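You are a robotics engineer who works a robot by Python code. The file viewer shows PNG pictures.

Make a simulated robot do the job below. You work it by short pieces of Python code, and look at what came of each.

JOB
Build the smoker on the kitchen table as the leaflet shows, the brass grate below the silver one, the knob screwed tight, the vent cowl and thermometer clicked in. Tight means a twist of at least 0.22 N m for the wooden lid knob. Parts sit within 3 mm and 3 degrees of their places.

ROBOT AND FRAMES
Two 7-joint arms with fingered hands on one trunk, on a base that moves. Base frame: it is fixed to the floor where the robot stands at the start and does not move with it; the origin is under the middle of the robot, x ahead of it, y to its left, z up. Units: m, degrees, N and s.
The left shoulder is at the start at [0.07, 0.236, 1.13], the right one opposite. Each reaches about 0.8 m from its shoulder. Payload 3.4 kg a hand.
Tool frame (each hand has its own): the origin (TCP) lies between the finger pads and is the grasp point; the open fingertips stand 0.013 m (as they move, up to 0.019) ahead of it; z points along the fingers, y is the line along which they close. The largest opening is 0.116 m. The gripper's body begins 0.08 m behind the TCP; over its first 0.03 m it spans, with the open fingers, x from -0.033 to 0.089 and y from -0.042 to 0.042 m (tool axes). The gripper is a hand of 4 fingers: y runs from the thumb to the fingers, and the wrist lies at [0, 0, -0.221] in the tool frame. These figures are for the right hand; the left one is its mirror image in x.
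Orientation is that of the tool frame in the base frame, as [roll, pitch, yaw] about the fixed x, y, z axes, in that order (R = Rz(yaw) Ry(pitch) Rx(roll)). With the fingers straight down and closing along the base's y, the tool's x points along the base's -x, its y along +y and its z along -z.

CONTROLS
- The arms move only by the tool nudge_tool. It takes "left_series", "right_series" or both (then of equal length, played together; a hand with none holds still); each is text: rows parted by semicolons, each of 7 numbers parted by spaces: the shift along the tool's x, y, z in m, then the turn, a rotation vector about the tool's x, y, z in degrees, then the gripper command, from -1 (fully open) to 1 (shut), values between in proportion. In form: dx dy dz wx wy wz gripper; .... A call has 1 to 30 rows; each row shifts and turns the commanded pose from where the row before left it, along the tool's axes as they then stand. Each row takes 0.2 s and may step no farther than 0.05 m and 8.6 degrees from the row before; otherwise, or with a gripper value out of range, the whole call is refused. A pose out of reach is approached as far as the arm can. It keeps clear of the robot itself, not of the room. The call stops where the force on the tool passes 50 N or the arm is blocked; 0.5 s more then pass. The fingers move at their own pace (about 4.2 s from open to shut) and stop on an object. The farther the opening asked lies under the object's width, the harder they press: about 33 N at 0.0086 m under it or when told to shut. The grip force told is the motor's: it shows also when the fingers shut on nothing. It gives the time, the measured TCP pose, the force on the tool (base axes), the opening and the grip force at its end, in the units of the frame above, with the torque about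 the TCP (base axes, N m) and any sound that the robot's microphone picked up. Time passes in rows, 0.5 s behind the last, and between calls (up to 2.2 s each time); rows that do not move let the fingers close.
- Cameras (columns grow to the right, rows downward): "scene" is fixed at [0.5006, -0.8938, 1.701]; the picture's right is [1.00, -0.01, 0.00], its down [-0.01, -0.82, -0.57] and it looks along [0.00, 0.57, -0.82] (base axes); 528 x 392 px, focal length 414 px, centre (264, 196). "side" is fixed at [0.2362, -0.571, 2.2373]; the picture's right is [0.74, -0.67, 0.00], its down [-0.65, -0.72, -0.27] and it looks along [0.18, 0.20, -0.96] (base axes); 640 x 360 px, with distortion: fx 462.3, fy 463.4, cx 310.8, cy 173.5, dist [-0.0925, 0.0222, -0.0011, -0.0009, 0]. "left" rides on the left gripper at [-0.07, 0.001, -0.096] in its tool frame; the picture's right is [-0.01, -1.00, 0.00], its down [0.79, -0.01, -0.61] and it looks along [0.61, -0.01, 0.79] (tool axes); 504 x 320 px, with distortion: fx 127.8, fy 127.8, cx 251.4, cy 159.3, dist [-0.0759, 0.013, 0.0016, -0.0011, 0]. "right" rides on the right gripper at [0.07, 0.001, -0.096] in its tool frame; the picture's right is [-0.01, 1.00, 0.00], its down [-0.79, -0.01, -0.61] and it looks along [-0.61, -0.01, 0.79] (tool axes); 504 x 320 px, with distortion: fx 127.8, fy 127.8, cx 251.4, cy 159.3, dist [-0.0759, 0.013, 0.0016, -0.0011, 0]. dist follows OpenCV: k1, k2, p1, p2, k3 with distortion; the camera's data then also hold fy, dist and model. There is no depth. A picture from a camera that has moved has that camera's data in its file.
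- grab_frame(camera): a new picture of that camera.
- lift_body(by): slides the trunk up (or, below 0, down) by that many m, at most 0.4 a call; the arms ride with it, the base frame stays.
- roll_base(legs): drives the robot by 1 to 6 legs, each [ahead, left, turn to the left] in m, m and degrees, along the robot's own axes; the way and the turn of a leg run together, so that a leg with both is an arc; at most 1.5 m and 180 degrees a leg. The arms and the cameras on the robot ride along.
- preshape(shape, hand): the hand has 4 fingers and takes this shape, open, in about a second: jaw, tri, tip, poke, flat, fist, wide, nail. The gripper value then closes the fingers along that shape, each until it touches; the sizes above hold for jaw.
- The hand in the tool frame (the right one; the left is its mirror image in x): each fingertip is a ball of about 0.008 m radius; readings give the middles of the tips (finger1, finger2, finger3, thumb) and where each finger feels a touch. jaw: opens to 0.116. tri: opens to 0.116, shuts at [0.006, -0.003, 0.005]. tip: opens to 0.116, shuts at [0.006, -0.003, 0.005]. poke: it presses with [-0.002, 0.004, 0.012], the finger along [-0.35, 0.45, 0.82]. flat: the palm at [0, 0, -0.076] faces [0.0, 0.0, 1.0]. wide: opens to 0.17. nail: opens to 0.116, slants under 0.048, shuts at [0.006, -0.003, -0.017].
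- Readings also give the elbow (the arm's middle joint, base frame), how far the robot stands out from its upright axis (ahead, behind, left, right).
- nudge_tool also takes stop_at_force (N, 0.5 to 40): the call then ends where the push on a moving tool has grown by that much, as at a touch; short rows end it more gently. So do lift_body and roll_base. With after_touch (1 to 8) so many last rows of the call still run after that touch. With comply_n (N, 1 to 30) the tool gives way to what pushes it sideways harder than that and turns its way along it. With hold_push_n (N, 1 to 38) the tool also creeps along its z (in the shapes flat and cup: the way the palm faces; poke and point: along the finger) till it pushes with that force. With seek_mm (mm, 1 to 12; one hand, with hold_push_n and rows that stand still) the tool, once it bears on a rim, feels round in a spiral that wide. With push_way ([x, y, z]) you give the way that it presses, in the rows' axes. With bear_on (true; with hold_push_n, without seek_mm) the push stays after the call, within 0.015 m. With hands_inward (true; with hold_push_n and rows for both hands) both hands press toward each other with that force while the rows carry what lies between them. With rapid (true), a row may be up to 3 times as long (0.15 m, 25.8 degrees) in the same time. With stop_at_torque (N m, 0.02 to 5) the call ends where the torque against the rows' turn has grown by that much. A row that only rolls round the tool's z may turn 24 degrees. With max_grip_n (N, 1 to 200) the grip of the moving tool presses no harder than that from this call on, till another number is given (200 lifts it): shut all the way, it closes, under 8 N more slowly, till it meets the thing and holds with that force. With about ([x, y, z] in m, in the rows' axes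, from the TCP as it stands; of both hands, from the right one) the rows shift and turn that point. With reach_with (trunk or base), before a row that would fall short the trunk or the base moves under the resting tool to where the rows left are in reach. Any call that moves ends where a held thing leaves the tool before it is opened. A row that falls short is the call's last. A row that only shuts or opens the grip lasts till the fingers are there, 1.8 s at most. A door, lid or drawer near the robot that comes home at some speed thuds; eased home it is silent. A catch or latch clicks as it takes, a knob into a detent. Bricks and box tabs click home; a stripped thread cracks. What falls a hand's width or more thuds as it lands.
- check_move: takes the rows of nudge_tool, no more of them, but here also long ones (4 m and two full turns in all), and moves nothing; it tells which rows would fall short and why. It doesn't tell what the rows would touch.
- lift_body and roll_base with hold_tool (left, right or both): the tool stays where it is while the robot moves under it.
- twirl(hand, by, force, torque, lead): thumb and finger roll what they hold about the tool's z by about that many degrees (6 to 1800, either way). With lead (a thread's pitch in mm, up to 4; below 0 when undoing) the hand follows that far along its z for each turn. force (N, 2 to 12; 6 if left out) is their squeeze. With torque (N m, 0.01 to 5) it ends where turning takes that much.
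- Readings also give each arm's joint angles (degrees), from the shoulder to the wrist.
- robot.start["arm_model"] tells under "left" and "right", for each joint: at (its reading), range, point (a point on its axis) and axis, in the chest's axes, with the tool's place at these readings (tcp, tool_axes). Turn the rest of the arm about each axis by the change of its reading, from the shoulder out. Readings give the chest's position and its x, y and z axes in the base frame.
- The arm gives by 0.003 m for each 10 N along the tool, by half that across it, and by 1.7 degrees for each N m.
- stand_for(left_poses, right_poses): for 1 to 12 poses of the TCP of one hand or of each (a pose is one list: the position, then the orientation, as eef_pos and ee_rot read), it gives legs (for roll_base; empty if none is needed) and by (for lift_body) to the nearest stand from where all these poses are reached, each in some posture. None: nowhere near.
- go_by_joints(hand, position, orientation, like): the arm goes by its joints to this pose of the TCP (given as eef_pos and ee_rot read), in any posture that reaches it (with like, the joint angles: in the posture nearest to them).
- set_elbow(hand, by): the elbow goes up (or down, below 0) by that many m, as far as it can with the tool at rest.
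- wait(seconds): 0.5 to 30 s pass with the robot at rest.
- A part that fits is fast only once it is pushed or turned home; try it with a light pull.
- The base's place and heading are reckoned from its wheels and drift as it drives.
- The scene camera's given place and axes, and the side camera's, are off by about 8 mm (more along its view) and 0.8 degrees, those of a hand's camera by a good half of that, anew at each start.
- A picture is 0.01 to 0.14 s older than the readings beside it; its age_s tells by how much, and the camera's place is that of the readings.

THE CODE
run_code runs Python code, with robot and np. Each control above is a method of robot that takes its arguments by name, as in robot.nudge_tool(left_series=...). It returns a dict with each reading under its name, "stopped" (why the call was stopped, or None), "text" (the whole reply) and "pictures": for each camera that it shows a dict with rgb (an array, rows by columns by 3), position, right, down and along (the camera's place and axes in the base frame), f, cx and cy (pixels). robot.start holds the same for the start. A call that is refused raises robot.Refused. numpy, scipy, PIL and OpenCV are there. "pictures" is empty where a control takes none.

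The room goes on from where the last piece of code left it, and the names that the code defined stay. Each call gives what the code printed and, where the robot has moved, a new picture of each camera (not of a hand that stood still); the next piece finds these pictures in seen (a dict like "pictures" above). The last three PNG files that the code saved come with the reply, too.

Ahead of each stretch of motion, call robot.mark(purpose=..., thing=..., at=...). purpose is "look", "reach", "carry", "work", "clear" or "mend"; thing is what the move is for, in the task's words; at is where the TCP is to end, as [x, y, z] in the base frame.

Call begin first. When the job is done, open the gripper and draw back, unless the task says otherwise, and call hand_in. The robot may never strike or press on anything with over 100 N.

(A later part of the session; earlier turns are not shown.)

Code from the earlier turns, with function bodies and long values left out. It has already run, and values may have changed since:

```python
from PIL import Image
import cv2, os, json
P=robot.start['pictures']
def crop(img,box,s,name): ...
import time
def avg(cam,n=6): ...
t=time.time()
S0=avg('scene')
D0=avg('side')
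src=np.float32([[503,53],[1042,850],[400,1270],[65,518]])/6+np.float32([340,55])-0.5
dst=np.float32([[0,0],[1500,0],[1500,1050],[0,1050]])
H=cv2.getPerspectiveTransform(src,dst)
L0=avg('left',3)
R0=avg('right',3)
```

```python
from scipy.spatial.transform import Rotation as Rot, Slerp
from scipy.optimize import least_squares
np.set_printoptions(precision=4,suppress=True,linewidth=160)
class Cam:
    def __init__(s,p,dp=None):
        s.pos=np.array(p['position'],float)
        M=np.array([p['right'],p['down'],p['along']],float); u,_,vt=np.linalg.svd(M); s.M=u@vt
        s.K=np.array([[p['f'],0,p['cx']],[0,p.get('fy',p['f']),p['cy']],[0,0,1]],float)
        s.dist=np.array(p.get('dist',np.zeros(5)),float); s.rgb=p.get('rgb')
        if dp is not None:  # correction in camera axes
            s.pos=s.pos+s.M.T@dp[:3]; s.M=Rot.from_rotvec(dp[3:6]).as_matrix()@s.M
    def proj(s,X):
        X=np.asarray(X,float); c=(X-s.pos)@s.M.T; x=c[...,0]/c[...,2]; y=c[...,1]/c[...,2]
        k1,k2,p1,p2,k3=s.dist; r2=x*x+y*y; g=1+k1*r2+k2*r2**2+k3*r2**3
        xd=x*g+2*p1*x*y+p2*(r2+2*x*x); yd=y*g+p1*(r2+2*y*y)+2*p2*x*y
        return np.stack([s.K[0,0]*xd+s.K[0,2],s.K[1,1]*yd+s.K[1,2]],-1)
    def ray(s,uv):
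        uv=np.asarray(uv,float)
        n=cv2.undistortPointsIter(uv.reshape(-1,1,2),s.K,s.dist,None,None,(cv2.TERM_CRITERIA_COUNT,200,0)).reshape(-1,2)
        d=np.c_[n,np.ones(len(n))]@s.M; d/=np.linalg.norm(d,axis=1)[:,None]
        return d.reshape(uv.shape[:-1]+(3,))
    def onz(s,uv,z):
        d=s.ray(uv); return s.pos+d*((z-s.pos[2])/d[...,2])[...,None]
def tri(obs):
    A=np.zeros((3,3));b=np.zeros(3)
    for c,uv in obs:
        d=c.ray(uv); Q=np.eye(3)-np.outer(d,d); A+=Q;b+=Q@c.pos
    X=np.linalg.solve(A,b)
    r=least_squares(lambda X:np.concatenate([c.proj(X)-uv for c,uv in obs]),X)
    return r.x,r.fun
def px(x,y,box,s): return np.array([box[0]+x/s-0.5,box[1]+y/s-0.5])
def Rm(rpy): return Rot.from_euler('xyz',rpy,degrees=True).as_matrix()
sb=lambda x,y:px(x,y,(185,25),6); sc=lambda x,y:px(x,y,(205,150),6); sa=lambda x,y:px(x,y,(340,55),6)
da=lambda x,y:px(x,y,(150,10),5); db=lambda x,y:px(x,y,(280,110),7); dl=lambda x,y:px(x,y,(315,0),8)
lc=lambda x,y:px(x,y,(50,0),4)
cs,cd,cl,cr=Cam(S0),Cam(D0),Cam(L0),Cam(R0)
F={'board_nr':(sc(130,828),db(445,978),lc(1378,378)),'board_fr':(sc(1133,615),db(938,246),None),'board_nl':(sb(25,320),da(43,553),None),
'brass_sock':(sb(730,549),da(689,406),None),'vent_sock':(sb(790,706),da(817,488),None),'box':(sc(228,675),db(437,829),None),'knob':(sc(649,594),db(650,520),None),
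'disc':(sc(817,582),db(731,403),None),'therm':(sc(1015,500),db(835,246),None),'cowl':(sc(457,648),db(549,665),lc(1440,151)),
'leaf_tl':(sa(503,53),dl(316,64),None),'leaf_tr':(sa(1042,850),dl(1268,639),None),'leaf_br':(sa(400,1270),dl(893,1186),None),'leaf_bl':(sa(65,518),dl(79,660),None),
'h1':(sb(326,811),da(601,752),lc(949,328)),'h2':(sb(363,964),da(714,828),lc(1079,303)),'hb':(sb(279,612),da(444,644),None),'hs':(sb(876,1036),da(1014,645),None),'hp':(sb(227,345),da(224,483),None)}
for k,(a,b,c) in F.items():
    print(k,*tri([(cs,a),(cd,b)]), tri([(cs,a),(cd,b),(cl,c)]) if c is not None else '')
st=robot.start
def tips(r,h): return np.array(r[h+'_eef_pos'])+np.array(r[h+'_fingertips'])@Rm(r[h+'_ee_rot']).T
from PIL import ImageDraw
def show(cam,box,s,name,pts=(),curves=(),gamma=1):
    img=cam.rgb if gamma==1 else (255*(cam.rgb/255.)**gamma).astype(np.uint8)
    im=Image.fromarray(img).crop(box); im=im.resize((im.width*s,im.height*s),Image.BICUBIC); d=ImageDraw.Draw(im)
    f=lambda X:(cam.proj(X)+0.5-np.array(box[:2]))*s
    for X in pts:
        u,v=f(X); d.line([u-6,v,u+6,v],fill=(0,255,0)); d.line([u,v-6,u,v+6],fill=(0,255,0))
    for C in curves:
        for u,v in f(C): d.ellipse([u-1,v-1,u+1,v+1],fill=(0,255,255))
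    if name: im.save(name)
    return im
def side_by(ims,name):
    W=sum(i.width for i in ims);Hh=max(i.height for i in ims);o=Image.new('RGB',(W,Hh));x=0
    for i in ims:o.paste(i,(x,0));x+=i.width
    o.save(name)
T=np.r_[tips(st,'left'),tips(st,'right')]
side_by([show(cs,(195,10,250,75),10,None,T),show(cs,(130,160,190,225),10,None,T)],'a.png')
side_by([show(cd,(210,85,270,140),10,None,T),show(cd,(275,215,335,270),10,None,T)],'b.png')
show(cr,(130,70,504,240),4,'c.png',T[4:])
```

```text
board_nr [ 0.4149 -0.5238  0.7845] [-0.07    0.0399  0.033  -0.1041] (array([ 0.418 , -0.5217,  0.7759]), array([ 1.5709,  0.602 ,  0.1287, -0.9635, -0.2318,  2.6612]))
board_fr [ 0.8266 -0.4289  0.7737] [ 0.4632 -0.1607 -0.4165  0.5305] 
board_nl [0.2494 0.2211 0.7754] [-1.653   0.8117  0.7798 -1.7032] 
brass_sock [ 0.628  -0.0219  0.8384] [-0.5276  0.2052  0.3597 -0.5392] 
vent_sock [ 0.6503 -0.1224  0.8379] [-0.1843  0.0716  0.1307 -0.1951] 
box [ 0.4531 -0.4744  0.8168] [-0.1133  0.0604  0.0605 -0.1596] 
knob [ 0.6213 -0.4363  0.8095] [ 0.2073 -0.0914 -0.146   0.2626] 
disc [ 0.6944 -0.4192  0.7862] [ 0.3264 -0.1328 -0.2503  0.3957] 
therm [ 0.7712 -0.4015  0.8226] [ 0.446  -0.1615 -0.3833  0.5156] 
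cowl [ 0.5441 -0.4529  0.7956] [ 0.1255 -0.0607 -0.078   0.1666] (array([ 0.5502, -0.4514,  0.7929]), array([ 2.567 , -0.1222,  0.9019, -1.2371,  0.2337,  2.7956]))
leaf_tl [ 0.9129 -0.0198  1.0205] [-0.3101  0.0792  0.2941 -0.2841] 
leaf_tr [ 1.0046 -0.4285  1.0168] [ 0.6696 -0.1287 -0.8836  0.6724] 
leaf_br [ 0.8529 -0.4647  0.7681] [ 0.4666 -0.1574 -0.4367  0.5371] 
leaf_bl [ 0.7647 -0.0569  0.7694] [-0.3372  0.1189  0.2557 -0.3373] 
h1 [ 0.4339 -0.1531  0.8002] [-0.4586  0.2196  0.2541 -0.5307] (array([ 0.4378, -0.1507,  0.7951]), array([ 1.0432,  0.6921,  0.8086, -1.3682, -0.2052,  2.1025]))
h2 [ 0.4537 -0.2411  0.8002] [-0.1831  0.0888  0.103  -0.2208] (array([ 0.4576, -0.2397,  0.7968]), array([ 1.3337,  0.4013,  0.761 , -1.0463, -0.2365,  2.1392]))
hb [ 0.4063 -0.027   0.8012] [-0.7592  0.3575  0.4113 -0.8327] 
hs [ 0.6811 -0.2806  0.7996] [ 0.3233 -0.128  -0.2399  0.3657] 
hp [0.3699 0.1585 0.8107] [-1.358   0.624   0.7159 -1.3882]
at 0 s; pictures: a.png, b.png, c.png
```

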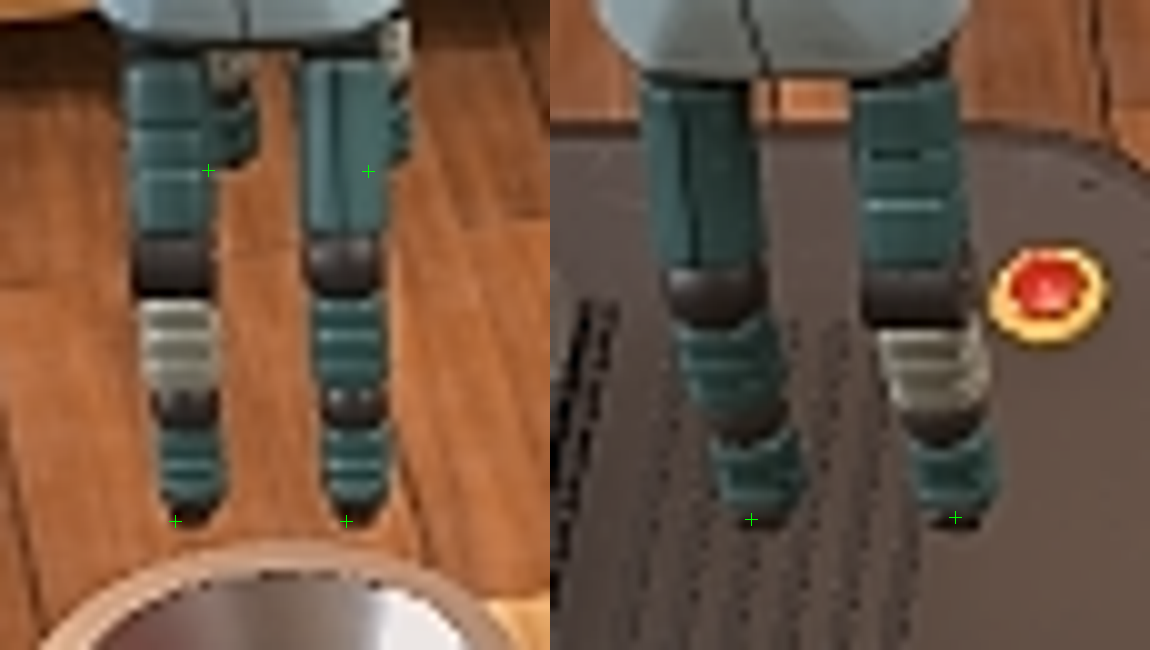

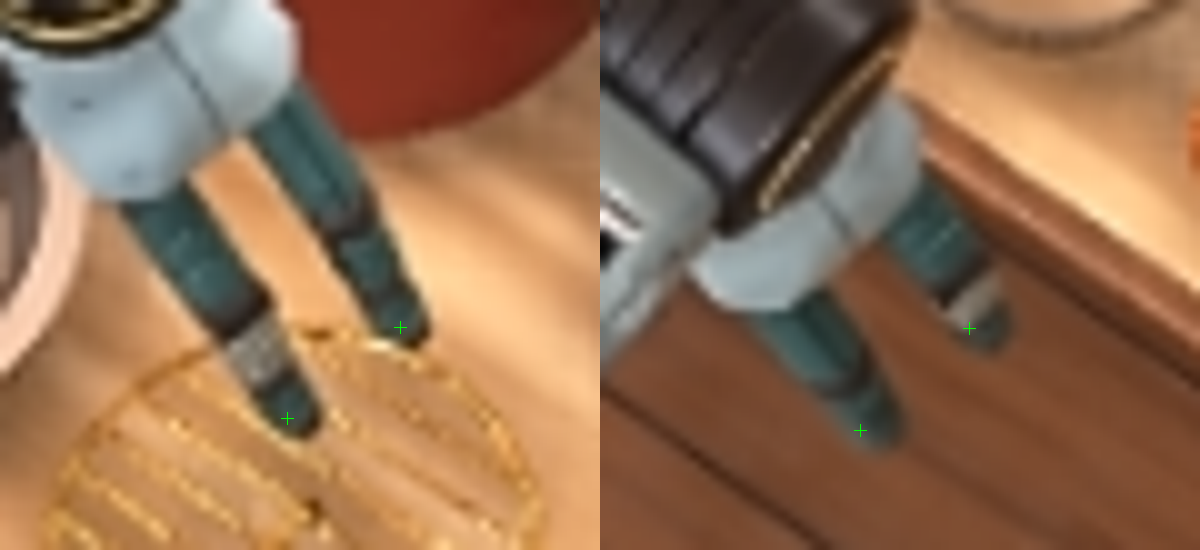

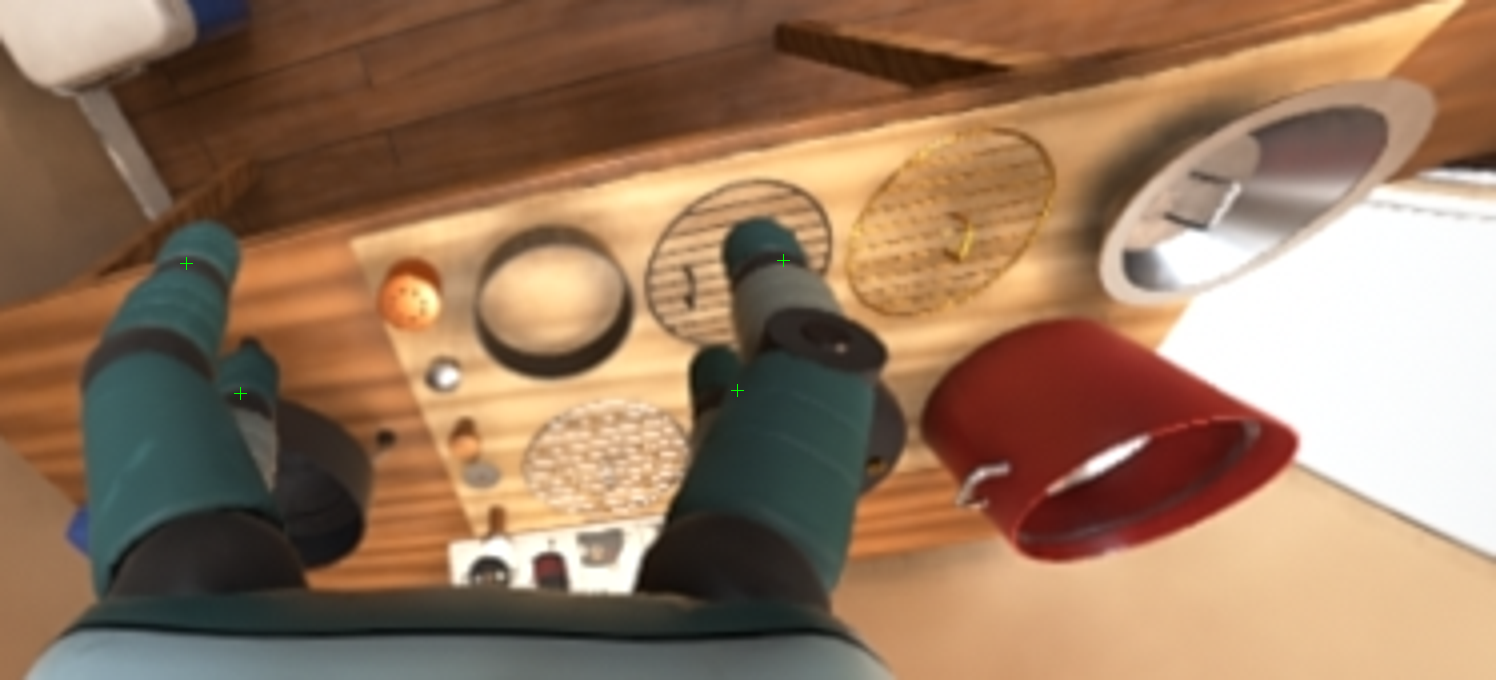

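```python
rc=lambda x,y:px(x,y,(130,70),4)
V={'S0':('scene',S0),'D0':('side',D0),'L0':('left',L0),'R0':('right',R0)}
OBS=[] # view, point, uv, sigma
for k,(a,b,c) in F.items():
    sg=0.6 if k=='cowl' else 0.3
    OBS+= [('S0',k,a,sg),('D0',k,b,sg)]
    if c is not None: OBS.append(('L0',k,c,0.5 if k!='cowl' else 1.5))
for k,uv in {'board_nr':rc(350,241),'board_nl':rc(1468,0),'box':rc(409,301),'h2':rc(691,289),'hb':rc(970,240),'hp':rc(1225,205),'cowl':rc(443,375),'disc':rc(481,473),'knob':rc(465,447),'brass_sock':rc(877,467)}.items(): OBS.append(('R0',k,uv,0.6))
OBS.append(('L0','box',lc(1394,323),0.6))
KN=[] # view, X, uv, sigma
TL,TR=tips(st,'left'),tips(st,'right')
print(TL,TR)
KN+=[('S0',TL[2],px(193,488,(195,10),10),.5),('S0',TL[3],px(357,488,(195,10),10),.5),('S0',TR[3],px(212,485,(130,160),10),.5),('S0',TR[2],px(407,483,(130,160),10),.5),
('D0',TL[2],px(292,410,(210,85),10),.5),('D0',TL[3],px(402,318,(210,85),10),.5),('D0',TR[3],px(273,420,(275,215),10),.5),('D0',TR[2],px(384,323,(275,215),10),.5)]
side_by([show(cr,(160,115,215,185),10,None,TR,gamma=.6),show(cr,(290,115,345,185),10,None,TR,gamma=.6)],'a.png')
side_by([show(cl,(150,110,205,185),10,None,TL,gamma=.6),show(cl,(300,110,355,185),10,None,TL,gamma=.6)],'b.png')
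```

```text
[[ 0.4276  0.0155  1.1035]
 [ 0.3888  0.0155  1.104 ]
 [ 0.3892 -0.117   1.1036]
 [ 0.4277 -0.1171  1.1035]] [[ 0.2887 -0.3428  1.0392]
 [ 0.3263 -0.343   1.0398]
 [ 0.326  -0.4741  1.0395]
 [ 0.2877 -0.4746  1.0398]]
at 0 s; pictures: a.png, b.png
```

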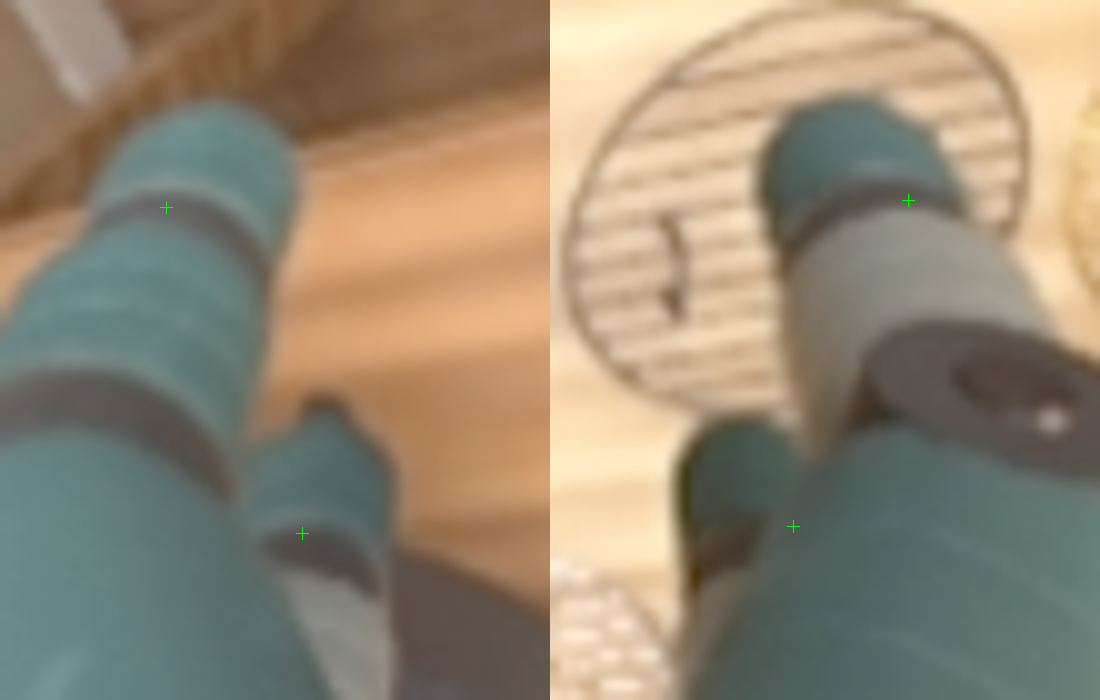

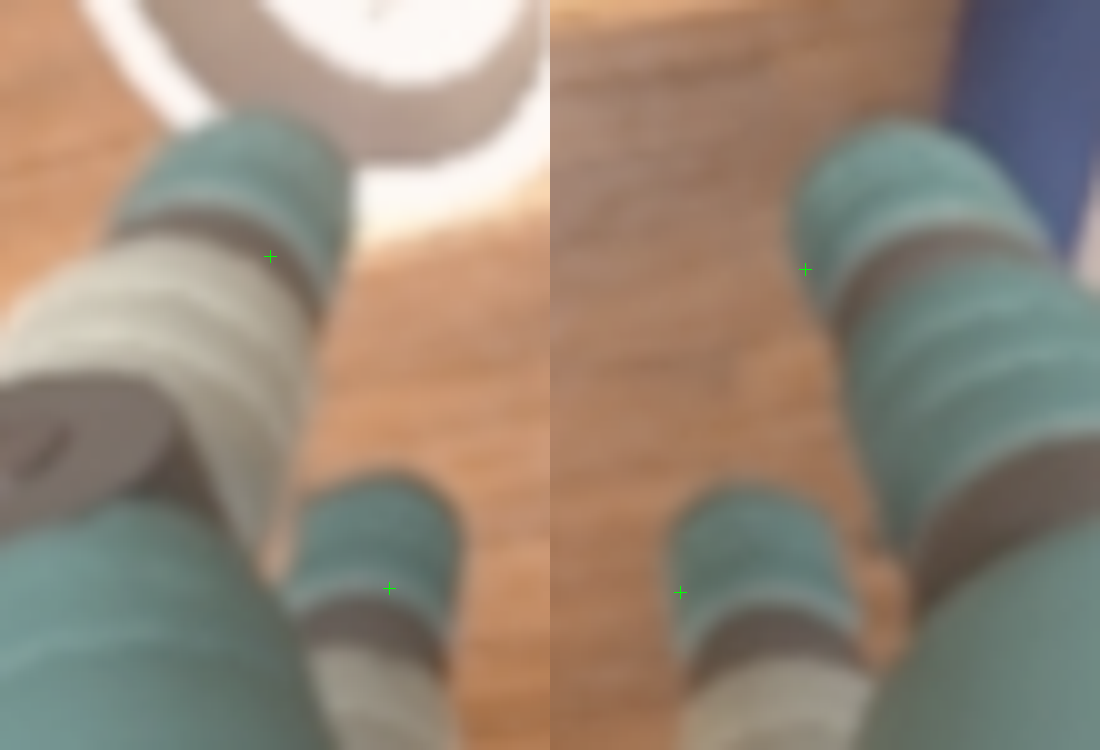

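```python
KN+=[('R0',TR[3],px(210,188,(160,115),10),1),('R0',TR[2],px(325,487,(160,115),10),1),('R0',TR[0],px(298,180,(290,115),10),1),('R0',TR[1],px(195,485,(290,115),10),1),
('L0',TL[0],px(262,205,(150,110),10),1),('L0',TL[1],px(385,548,(150,110),10),1),('L0',TL[3],px(335,210,(300,110),10),1),('L0',TL[2],px(195,558,(300,110),10),1)]
CN=['scene','side','left','right']; DP={c:np.zeros(6) for c in CN}
PT={k:tri([(cs,a),(cd,b)])[0] for k,(a,b,c) in F.items()}
CI={}; EDG={}  # circles: name->[x,y,z,r]; (view,name)->(uv,sigma)
CON=[lambda P,C:[(P['board_nr'][2]-P['board_fr'][2])/.0005,(P['board_nr'][2]-P['board_nl'][2])/.0005,(P['leaf_tl'][2]-P['leaf_tr'][2])/.0005,(P['leaf_bl'][2]-P['leaf_br'][2])/.0005,(P['h1'][2]-P['h2'][2])/.0003]]
def cam(v): return Cam(V[v][1],DP[V[v][0]])
def circ(c,n=90,a0=0,a1=360):
    t=np.radians(np.linspace(a0,a1,n,endpoint=False)); return np.c_[c[0]+c[3]*np.cos(t),c[1]+c[3]*np.sin(t),np.full(n,c[2])]
def circ_res(cm,c,uv):
    X=cm.onz(uv,c[2]); t=np.arctan2(X[:,1]-c[1],X[:,0]-c[0])
    f=lambda t:cm.proj(np.c_[c[0]+c[3]*np.cos(t),c[1]+c[3]*np.sin(t),np.full(len(t),c[2])])
    p=f(t); tg=f(t+1e-3)-p; tg/=np.linalg.norm(tg,axis=1)[:,None]
    return (uv-p)[:,0]*tg[:,1]-(uv-p)[:,1]*tg[:,0]
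def BA(verbose=True):
    global SD
    pn=list(PT); cn=list(CI)
    x0=np.concatenate([DP[c] for c in CN]+[PT[k] for k in pn]+[CI[k] for k in cn])
    def unp(x):
        o=24+3*len(pn)
        return {c:x[6*i:6*i+6] for i,c in enumerate(CN)},{k:x[24+3*i:27+3*i] for i,k in enumerate(pn)},{k:x[o+4*i:o+4*i+4] for i,k in enumerate(cn)}
    def res(x):
        D,P,C=unp(x); cm={v:Cam(V[v][1],D[V[v][0]]) for v in V}; r=[]
        for c in CN:
            k=1 if c in('scene','side') else .6
            r.append(D[c]/(k*np.array([.006,.006,.012,.01,.01,.01])))
        for v,k,uv,s in OBS: r.append((cm[v].proj(P[k])-uv)/s)
        for v,X,uv,s in KN: r.append((cm[v].proj(X)-uv)/s)
        for (v,k),(uv,s) in EDG.items(): r.append(circ_res(cm[v],C[k],uv)/s)
        for f in CON: r.append(np.ravel(f(P,C)))
        r.append((x[24:]-x0[24:])/.1)
        return np.concatenate(r)
    r=least_squares(res,x0,loss='soft_l1',f_scale=1.5,x_scale=.005,max_nfev=30)
    D,P,C=unp(r.x); DP.update(D);PT.update(P);CI.update(C)
    SD=unp(np.sqrt(np.diag(np.linalg.inv(r.jac.T@r.jac))))
    if verbose:
        print('rms',np.sqrt(np.mean(r.fun**2)))
        for c in CN: print(c,DP[c],SD[0][c])
        for v,k,uv,s in OBS:
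            e=cam(v).proj(PT[k])-uv
            if np.abs(e).max()>2*s: print(' bad',v,k,e)
        for v,X,uv,s in KN:
            e=cam(v).proj(X)-uv
            if np.abs(e).max()>1.5*s: print(' badK',v,X,e)
BA()
for k in PT: print(k,PT[k],SD[1][k])
```

```text
rms 0.4955239444628988
scene [ 0.0043  0.0001 -0.002   0.0071  0.0062  0.005 ] [0.003  0.0023 0.0024 0.0026 0.0033 0.0024]
side [-0.0004  0.0015  0.0042  0.0012  0.0016 -0.0071] [0.004  0.0041 0.0029 0.0032 0.0032 0.0023]
left [-0.0019  0.0027  0.0068  0.01    0.0087 -0.0011] [0.0008 0.0008 0.0008 0.0048 0.0038 0.0033]
right [ 0.0014  0.0029 -0.0082  0.0083  0.002  -0.0001] [0.0007 0.0008 0.001  0.0042 0.0025 0.0029]
 bad R0 hb [-1.3368  0.7424]
board_nr [ 0.4119 -0.5225  0.7597] [0.0012 0.0011 0.0021]
board_fr [ 0.8277 -0.4292  0.7597] [0.0021 0.0015 0.0022]
board_nl [0.2454 0.2265 0.7596] [0.0019 0.003  0.0021]
brass_sock [ 0.6261 -0.0203  0.8262] [0.0015 0.0022 0.003 ]
vent_sock [ 0.6488 -0.1212  0.8255] [0.0015 0.0022 0.0033]
box [ 0.451  -0.4728  0.7948] [0.0011 0.0011 0.002 ]
knob [ 0.6212 -0.4356  0.7926] [0.0014 0.0014 0.003 ]
disc [ 0.695  -0.4186  0.7693] [0.0017 0.0015 0.0032]
therm [ 0.7716 -0.4018  0.8097] [0.0019 0.0017 0.0036]
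cowl [ 0.5432 -0.4521  0.7763] [0.0016 0.0014 0.0029]
leaf_tl [ 0.9095 -0.0232  1.0156] [0.002  0.0023 0.0028]
leaf_tr [ 1.0009 -0.4325  1.0156] [0.0024 0.0017 0.0028]
leaf_br [ 0.8535 -0.4662  0.7565] [0.0023 0.0017 0.0036]
leaf_bl [ 0.7636 -0.0557  0.7566] [0.002  0.0025 0.0036]
h1 [ 0.4309 -0.1488  0.7822] [0.0012 0.0012 0.0019]
h2 [ 0.4508 -0.2384  0.7822] [0.0012 0.0011 0.0019]
hb [ 0.4024 -0.0221  0.7846] [0.0014 0.0024 0.0032]
hs [ 0.6805 -0.2797  0.7854] [0.0017 0.0021 0.0038]
hp [0.3654 0.1634 0.7963] [0.0016 0.0031 0.0034]
at 0 s; pictures: none, as the robot has not moved
```

```python
from scipy.ndimage import map_coordinates, gaussian_filter1d
def init_circ(ext,z0=.8):
    # ext: {view:(umin,umax,vmin,vmax)}
    v0=list(ext)[0]; e=ext[v0]; X=cam(v0).onz([(e[0]+e[1])/2,(e[2]+e[3])/2],z0)
    def r(c):
        o=[]
        for v,e in ext.items():
            p=cam(v).proj(circ(c,360)); q=np.array([p[:,0].min(),p[:,0].max(),p[:,1].min(),p[:,1].max()])-np.array(e,float); o+=list(q[~np.isnan(q)])
        return o
    s=least_squares(r,[*X,.05]); return s.x,s.fun
def E(f,x0,x1,y0,y1):
    a=f(x0,y0);b=f(x1,y1);return (a[0],b[0],a[1],b[1])
n=np.nan
EXT={'bowl_rim':{'S0':E(sc,408,996,704,1282),'D0':E(db,742,1204,558,1016)},
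'ledge_o':{'S0':E(sc,458,918,798,1262),'D0':E(db,760,n,620,n)},
'ledge_i':{'S0':E(sc,483,889,826,1234),'D0':E(db,786,n,641,972)},
'bowl_floor':{'S0':E(sc,540,814,911,1188),'D0':E(db,821,1043,706,928)},
'gblack':{'S0':E(sc,62,393,35,305),'D0':E(da,540,778,686,914),'L0':E(lc,902,1111,184,420)},
'gbrass':{'S0':E(sb,115,446,523,767),'D0':E(da,323,572,541,773),'L0':E(lc,670,882,236,470)},
'gsilver':{'S0':E(sc,552,968,146,490),'D0':E(da,876,1151,524,787)},
'ring_top':{'S0':E(sc,116,428,288,556),'D0':E(db,137,428,473,757)},
'ring_bot':{'S0':E(sc,127,n,336,597),'D0':E(db,n,n,492,774)},
'barrel_top':{'S0':E(sb,439,833,69,322),'D0':E(da,n,612,86,358)},
'pan_rim':{'S0':E(sb,68,382,236,447),'D0':E(da,95,345,371,597)},
'pan_in':{'S0':E(sb,97,355,255,427),'D0':E(da,119,n,391,575)},
'lid_bot':{'S0':E(sb,552,951,n,862),'D0':E(da,612,n,n,616)},
'lid_top':{'S0':E(sb,598,912,n,750),'D0':E(da,637,863,344,560)},
'box_top':{'S0':E(sc,164,293,616,735),'D0':E(db,379,497,770,888)},
'knob_top':{'S0':E(sc,606,693,555,634),'D0':E(db,611,689,482,558)},
'disc_top':{'S0':E(sc,762,873,533,634),'D0':E(db,683,779,356,451)},
'therm_top':{'S0':E(sc,969,1062,461,539),'D0':E(db,797,872,209,284)},
'cowl_c':{'S0':E(sc,415,500,609,690),'D0':E(db,511,588,627,704)},
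}
for k,e in EXT.items():
    e2=dict(e); 
    v0=list(e)[0]
    try:
        z=np.array(e[v0],float); u=np.nanmean(z[:2]); w=np.nanmean(z[2:]); X=cam(v0).onz([u,w],.8)
        def r(c):
            o=[]
            for v,ee in e.items():
                p=cam(v).proj(circ(c,360)); q=np.array([p[:,0].min(),p[:,0].max(),p[:,1].min(),p[:,1].max()])-np.array(ee,float); o+=list(q[~np.isnan(q)])
            return o
        s=least_squares(r,[*X,.05]); CI[k]=s.x; print(k,s.x,s.fun.round(1))
    except Exception as ex: print(k,ex)
C0=dict(CI)
show(cam('S0'),(185,25,400,220),6,'a.png',curves=[circ(c) for c in CI.values()])
show(cam('S0'),(205,150,420,385),6,'b.png',curves=[circ(c) for c in CI.values()],gamma=.6)
show(cam('L0'),(50,0,504,150),4,'c.png',curves=[circ(c) for k,c in CI.items() if c[0]<.65 and c[1]>-.5])
```

```text
bowl_rim [ 0.6195 -0.6196  0.8741  0.0989] [ 0.3  0.2 -0.1 -0.1 -0.  -0.3  0.2  0.5]
ledge_o [ 0.6202 -0.6183  0.8214  0.0822] [-0.3  0.3  0.3 -0.3  0.  -0.1]
ledge_i [ 0.6193 -0.6201  0.8246  0.0723] [-0.2  0.3  0.1 -0.1 -0.1  0.4 -0.3]
bowl_floor [ 0.6192 -0.6195  0.7934  0.0502] [-0.2  0.1  0.2 -0.1  0.1  0.  -0.1 -0.1]
gblack [ 0.4409 -0.1941  0.761   0.0784] [-0.2 -0.   0.1 -0.4  0.2 -0.1  0.3  0.3 -0.2  0.  -0.2 -0.2]
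gbrass [ 0.4018 -0.0217  0.7628  0.0836] [ 0.2 -0.3  0.1 -0.   0.1 -0.3 -0.3  0.2 -0.4  0.5  0.1 -0.2]
gsilver [ 0.6839 -0.2792  0.7648  0.0931] [ 0.1 -0.1 -0.1  0.1 -0.1  0.2  0.1 -0.1]
ring_top [ 0.4663 -0.3539  0.7957  0.0661] [ 0.  -0.1  0.   0.   0.   0.  -0.1  0. ]
ring_bot [ 0.4682 -0.3584  0.7656  0.0656] [-0.  -0.2  0.2  0.2 -0.3]
barrel_top [0.5818 0.1468 0.9083 0.0985] [-0.1  0.1  0.  -0.  -0.   0.1 -0.1]
pan_rim [0.3648 0.1644 0.7993 0.0843] [-0.3 -0.5  0.3  0.1  0.5 -0.1 -0.9  0. ]
pan_in [0.3654 0.1641 0.7992 0.0689] [-0.2 -0.6  0.2  0.2  0.4 -0.9  0.1]
lid_bot [ 0.6385 -0.0707  0.7691  0.0987] [ 0.1 -0.  -0.  -0.1  0.1]
lid_top [ 0.6354 -0.0704  0.823   0.0757] [-0.2  0.2  0.  -0.3  0.2  0.6 -0.6]
box_top [ 0.4512 -0.473   0.7956  0.026 ] [-0.2  0.  -0.   0.1  0.2 -0.1  0.  -0.3]
knob_top [ 0.6216 -0.4351  0.791   0.0179] [-0.1 -0.   0.   0.   0.1  0.  -0.1 -0.1]
disc_top [ 0.6952 -0.4185  0.7686  0.0232] [-0.1  0.   0.1 -0.1 -0.1  0.2 -0.  -0. ]
therm_top [ 0.7716 -0.4017  0.8098  0.0183] [ 0.2 -0.2 -0.   0.1 -0.2  0.3 -0.  -0.1]
cowl_c [ 0.5436 -0.4515  0.7742  0.0178] [-0.2  0.1  0.2 -0.1 -0.   0.   0.  -0.1]
at 0 s; pictures: a.png, b.png, c.png
```

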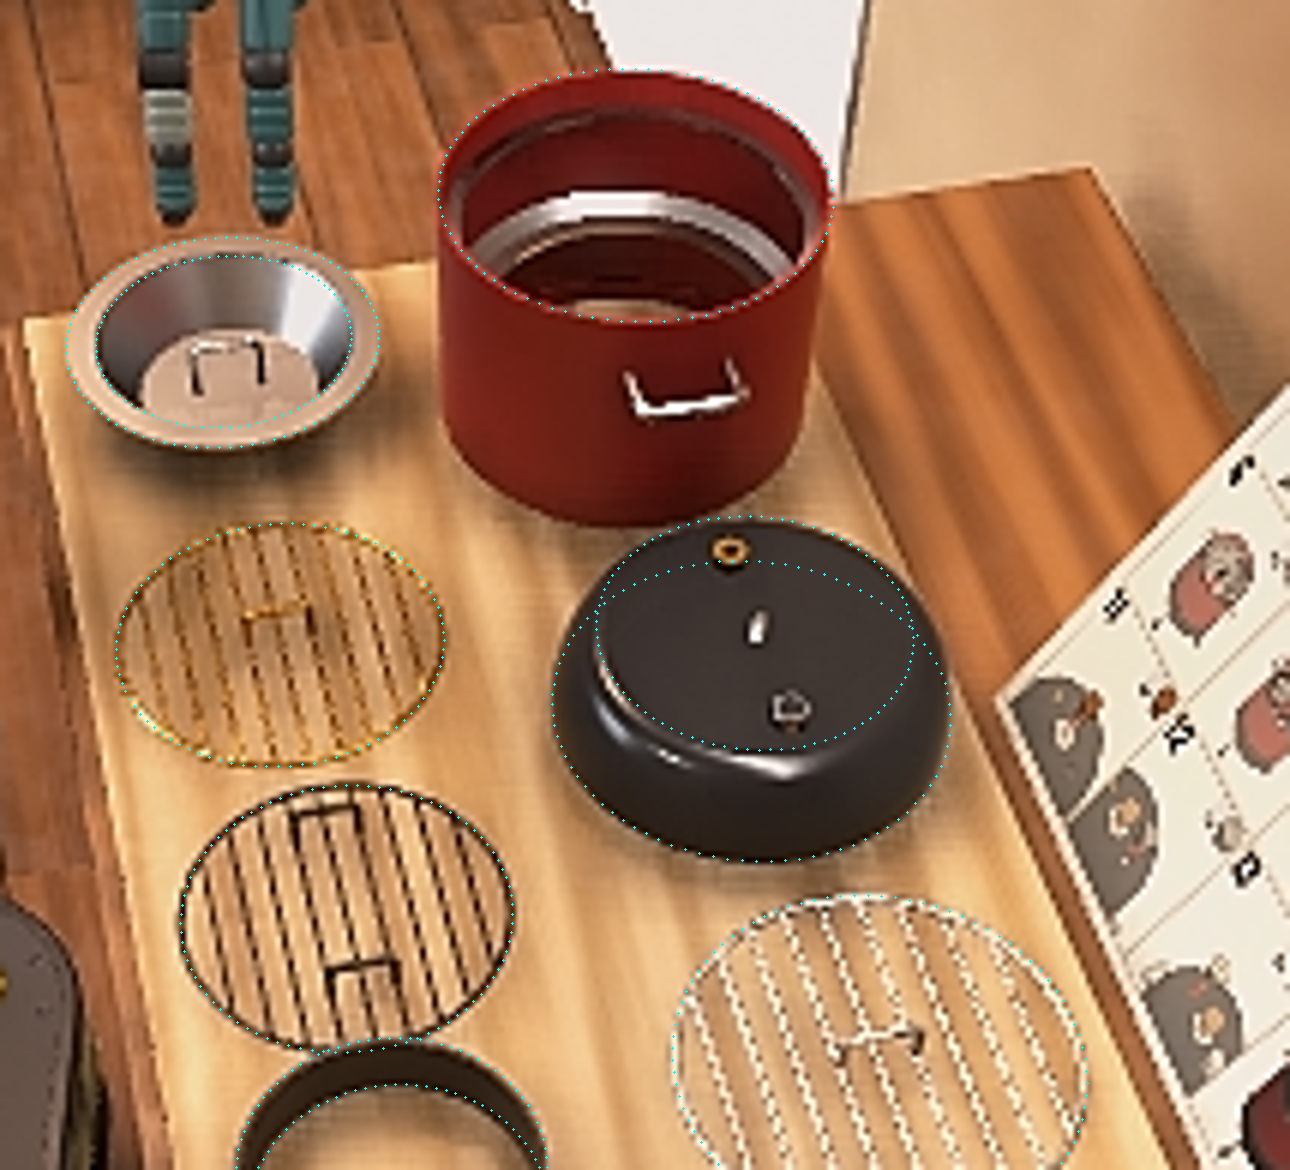

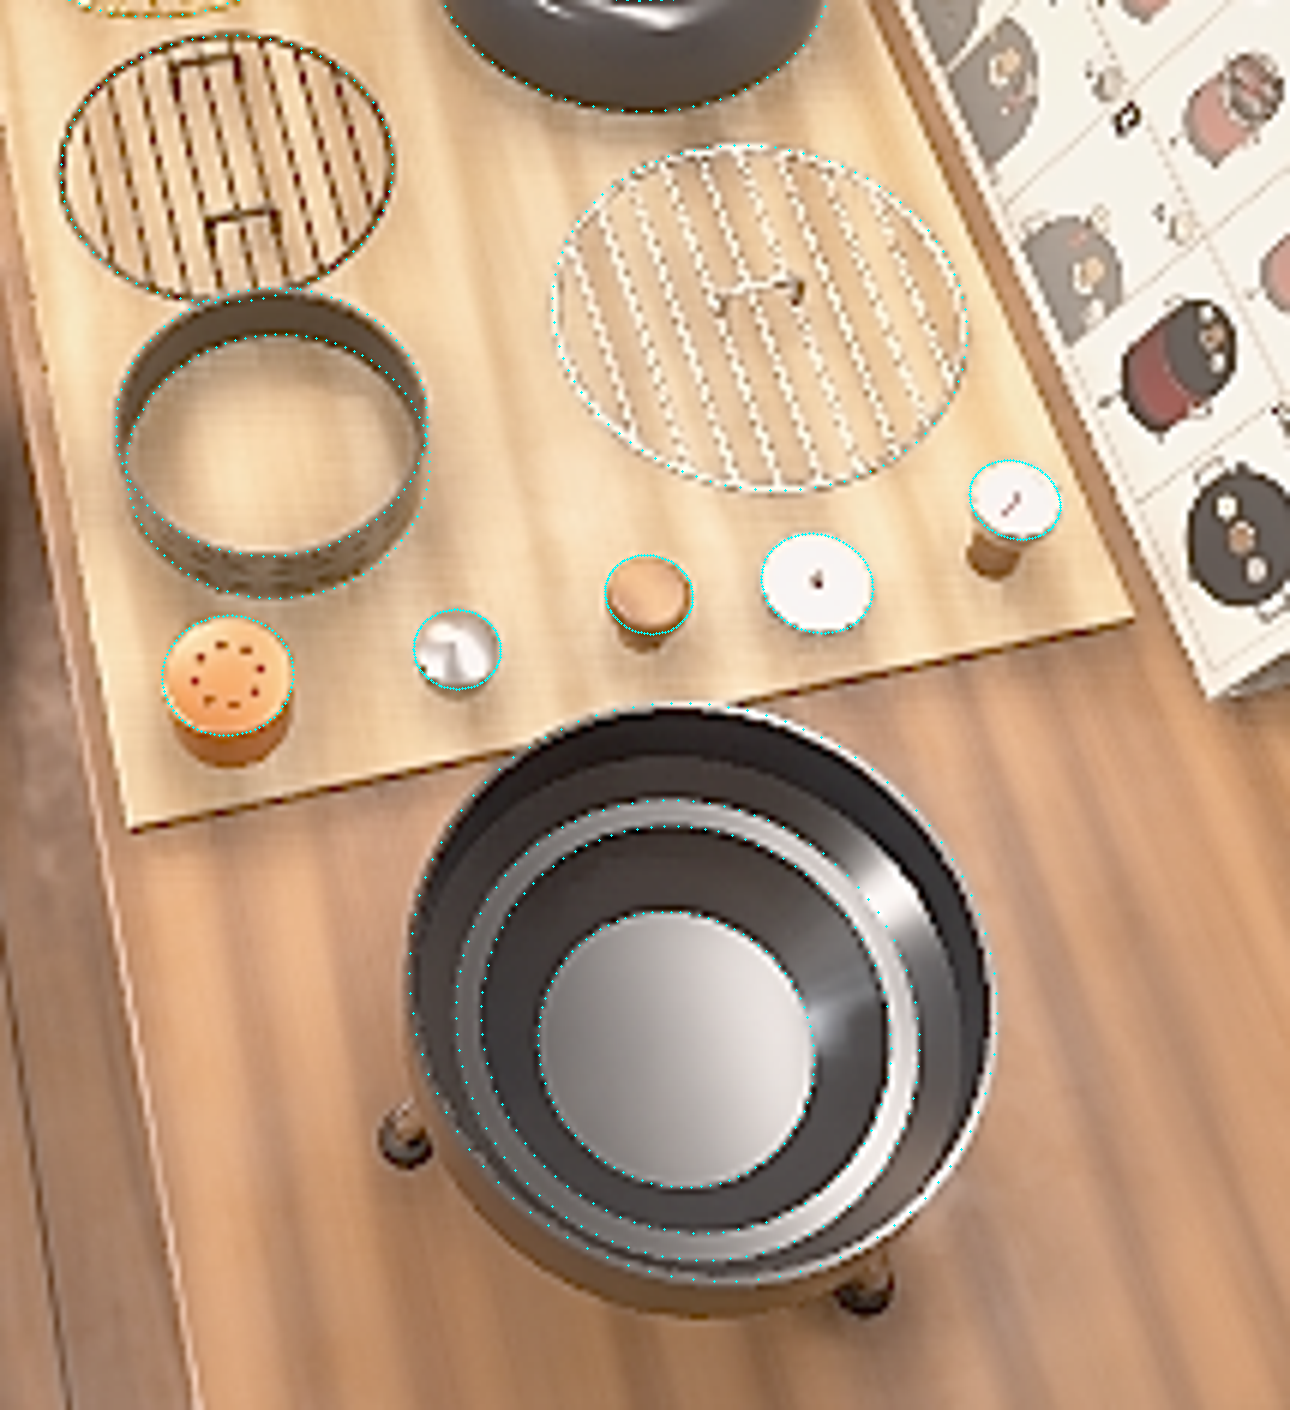

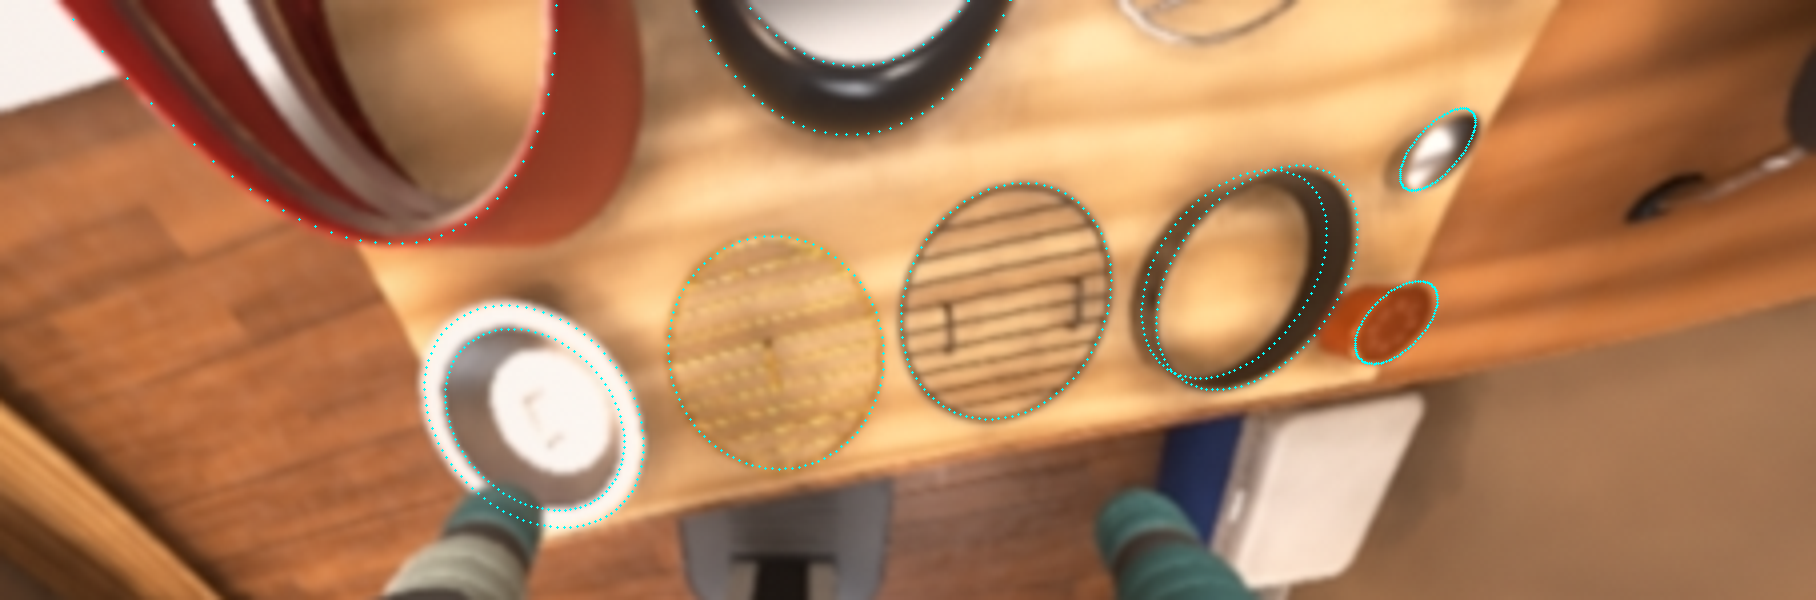

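```python
TH=12.6; U=np.array([np.cos(np.radians(TH)),np.sin(np.radians(TH)),0]); W=np.array([-U[1],U[0],0]); Z=np.array([0,0,1.])
uv_=lambda X:np.array([X[:3]@U,X[:3]@W,X[2]])
for k,c in CI.items(): print(k,uv_(c),c[3].round(4))
crop(D0['rgb'],(0,60,330,360),4,'a.png')
crop(S0['rgb'],(0,0,260,300),4,'b.png')
side_by([show(cam('S0'),(250,30,330,118),10,None,gamma=.6),show(cam('D0'),(200,20,285,108),10,None,gamma=.6)],'c.png')
```

```text
bowl_rim [ 0.4694 -0.7398  0.8741] 0.0989
ledge_o [ 0.4704 -0.7387  0.8214] 0.0822
ledge_i [ 0.4691 -0.7403  0.8246] 0.0723
bowl_floor [ 0.4692 -0.7397  0.7934] 0.0502
gblack [ 0.3879 -0.2856  0.761 ] 0.0784
gbrass [ 0.3874 -0.1088  0.7628] 0.0836
gsilver [ 0.6065 -0.4217  0.7648] 0.0931
ring_top [ 0.3778 -0.4471  0.7957] 0.0661
ring_bot [ 0.3788 -0.4519  0.7656] 0.0656
barrel_top [0.5998 0.0163 0.9083] 0.0985
pan_rim [0.3919 0.0809 0.7993] 0.0843
pan_in [0.3924 0.0805 0.7992] 0.0689
lid_bot [ 0.6077 -0.2083  0.7691] 0.0987
lid_top [ 0.6047 -0.2073  0.823 ] 0.0757
box_top [ 0.3371 -0.56    0.7956] 0.026
knob_top [ 0.5117 -0.5602  0.791 ] 0.0179
disc_top [ 0.5872 -0.5601  0.7686] 0.0232
therm_top [ 0.6654 -0.5603  0.8098] 0.0183
cowl_c [ 0.432  -0.5592  0.7742] 0.0178
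at 0 s; pictures: a.png, b.png, c.png
```

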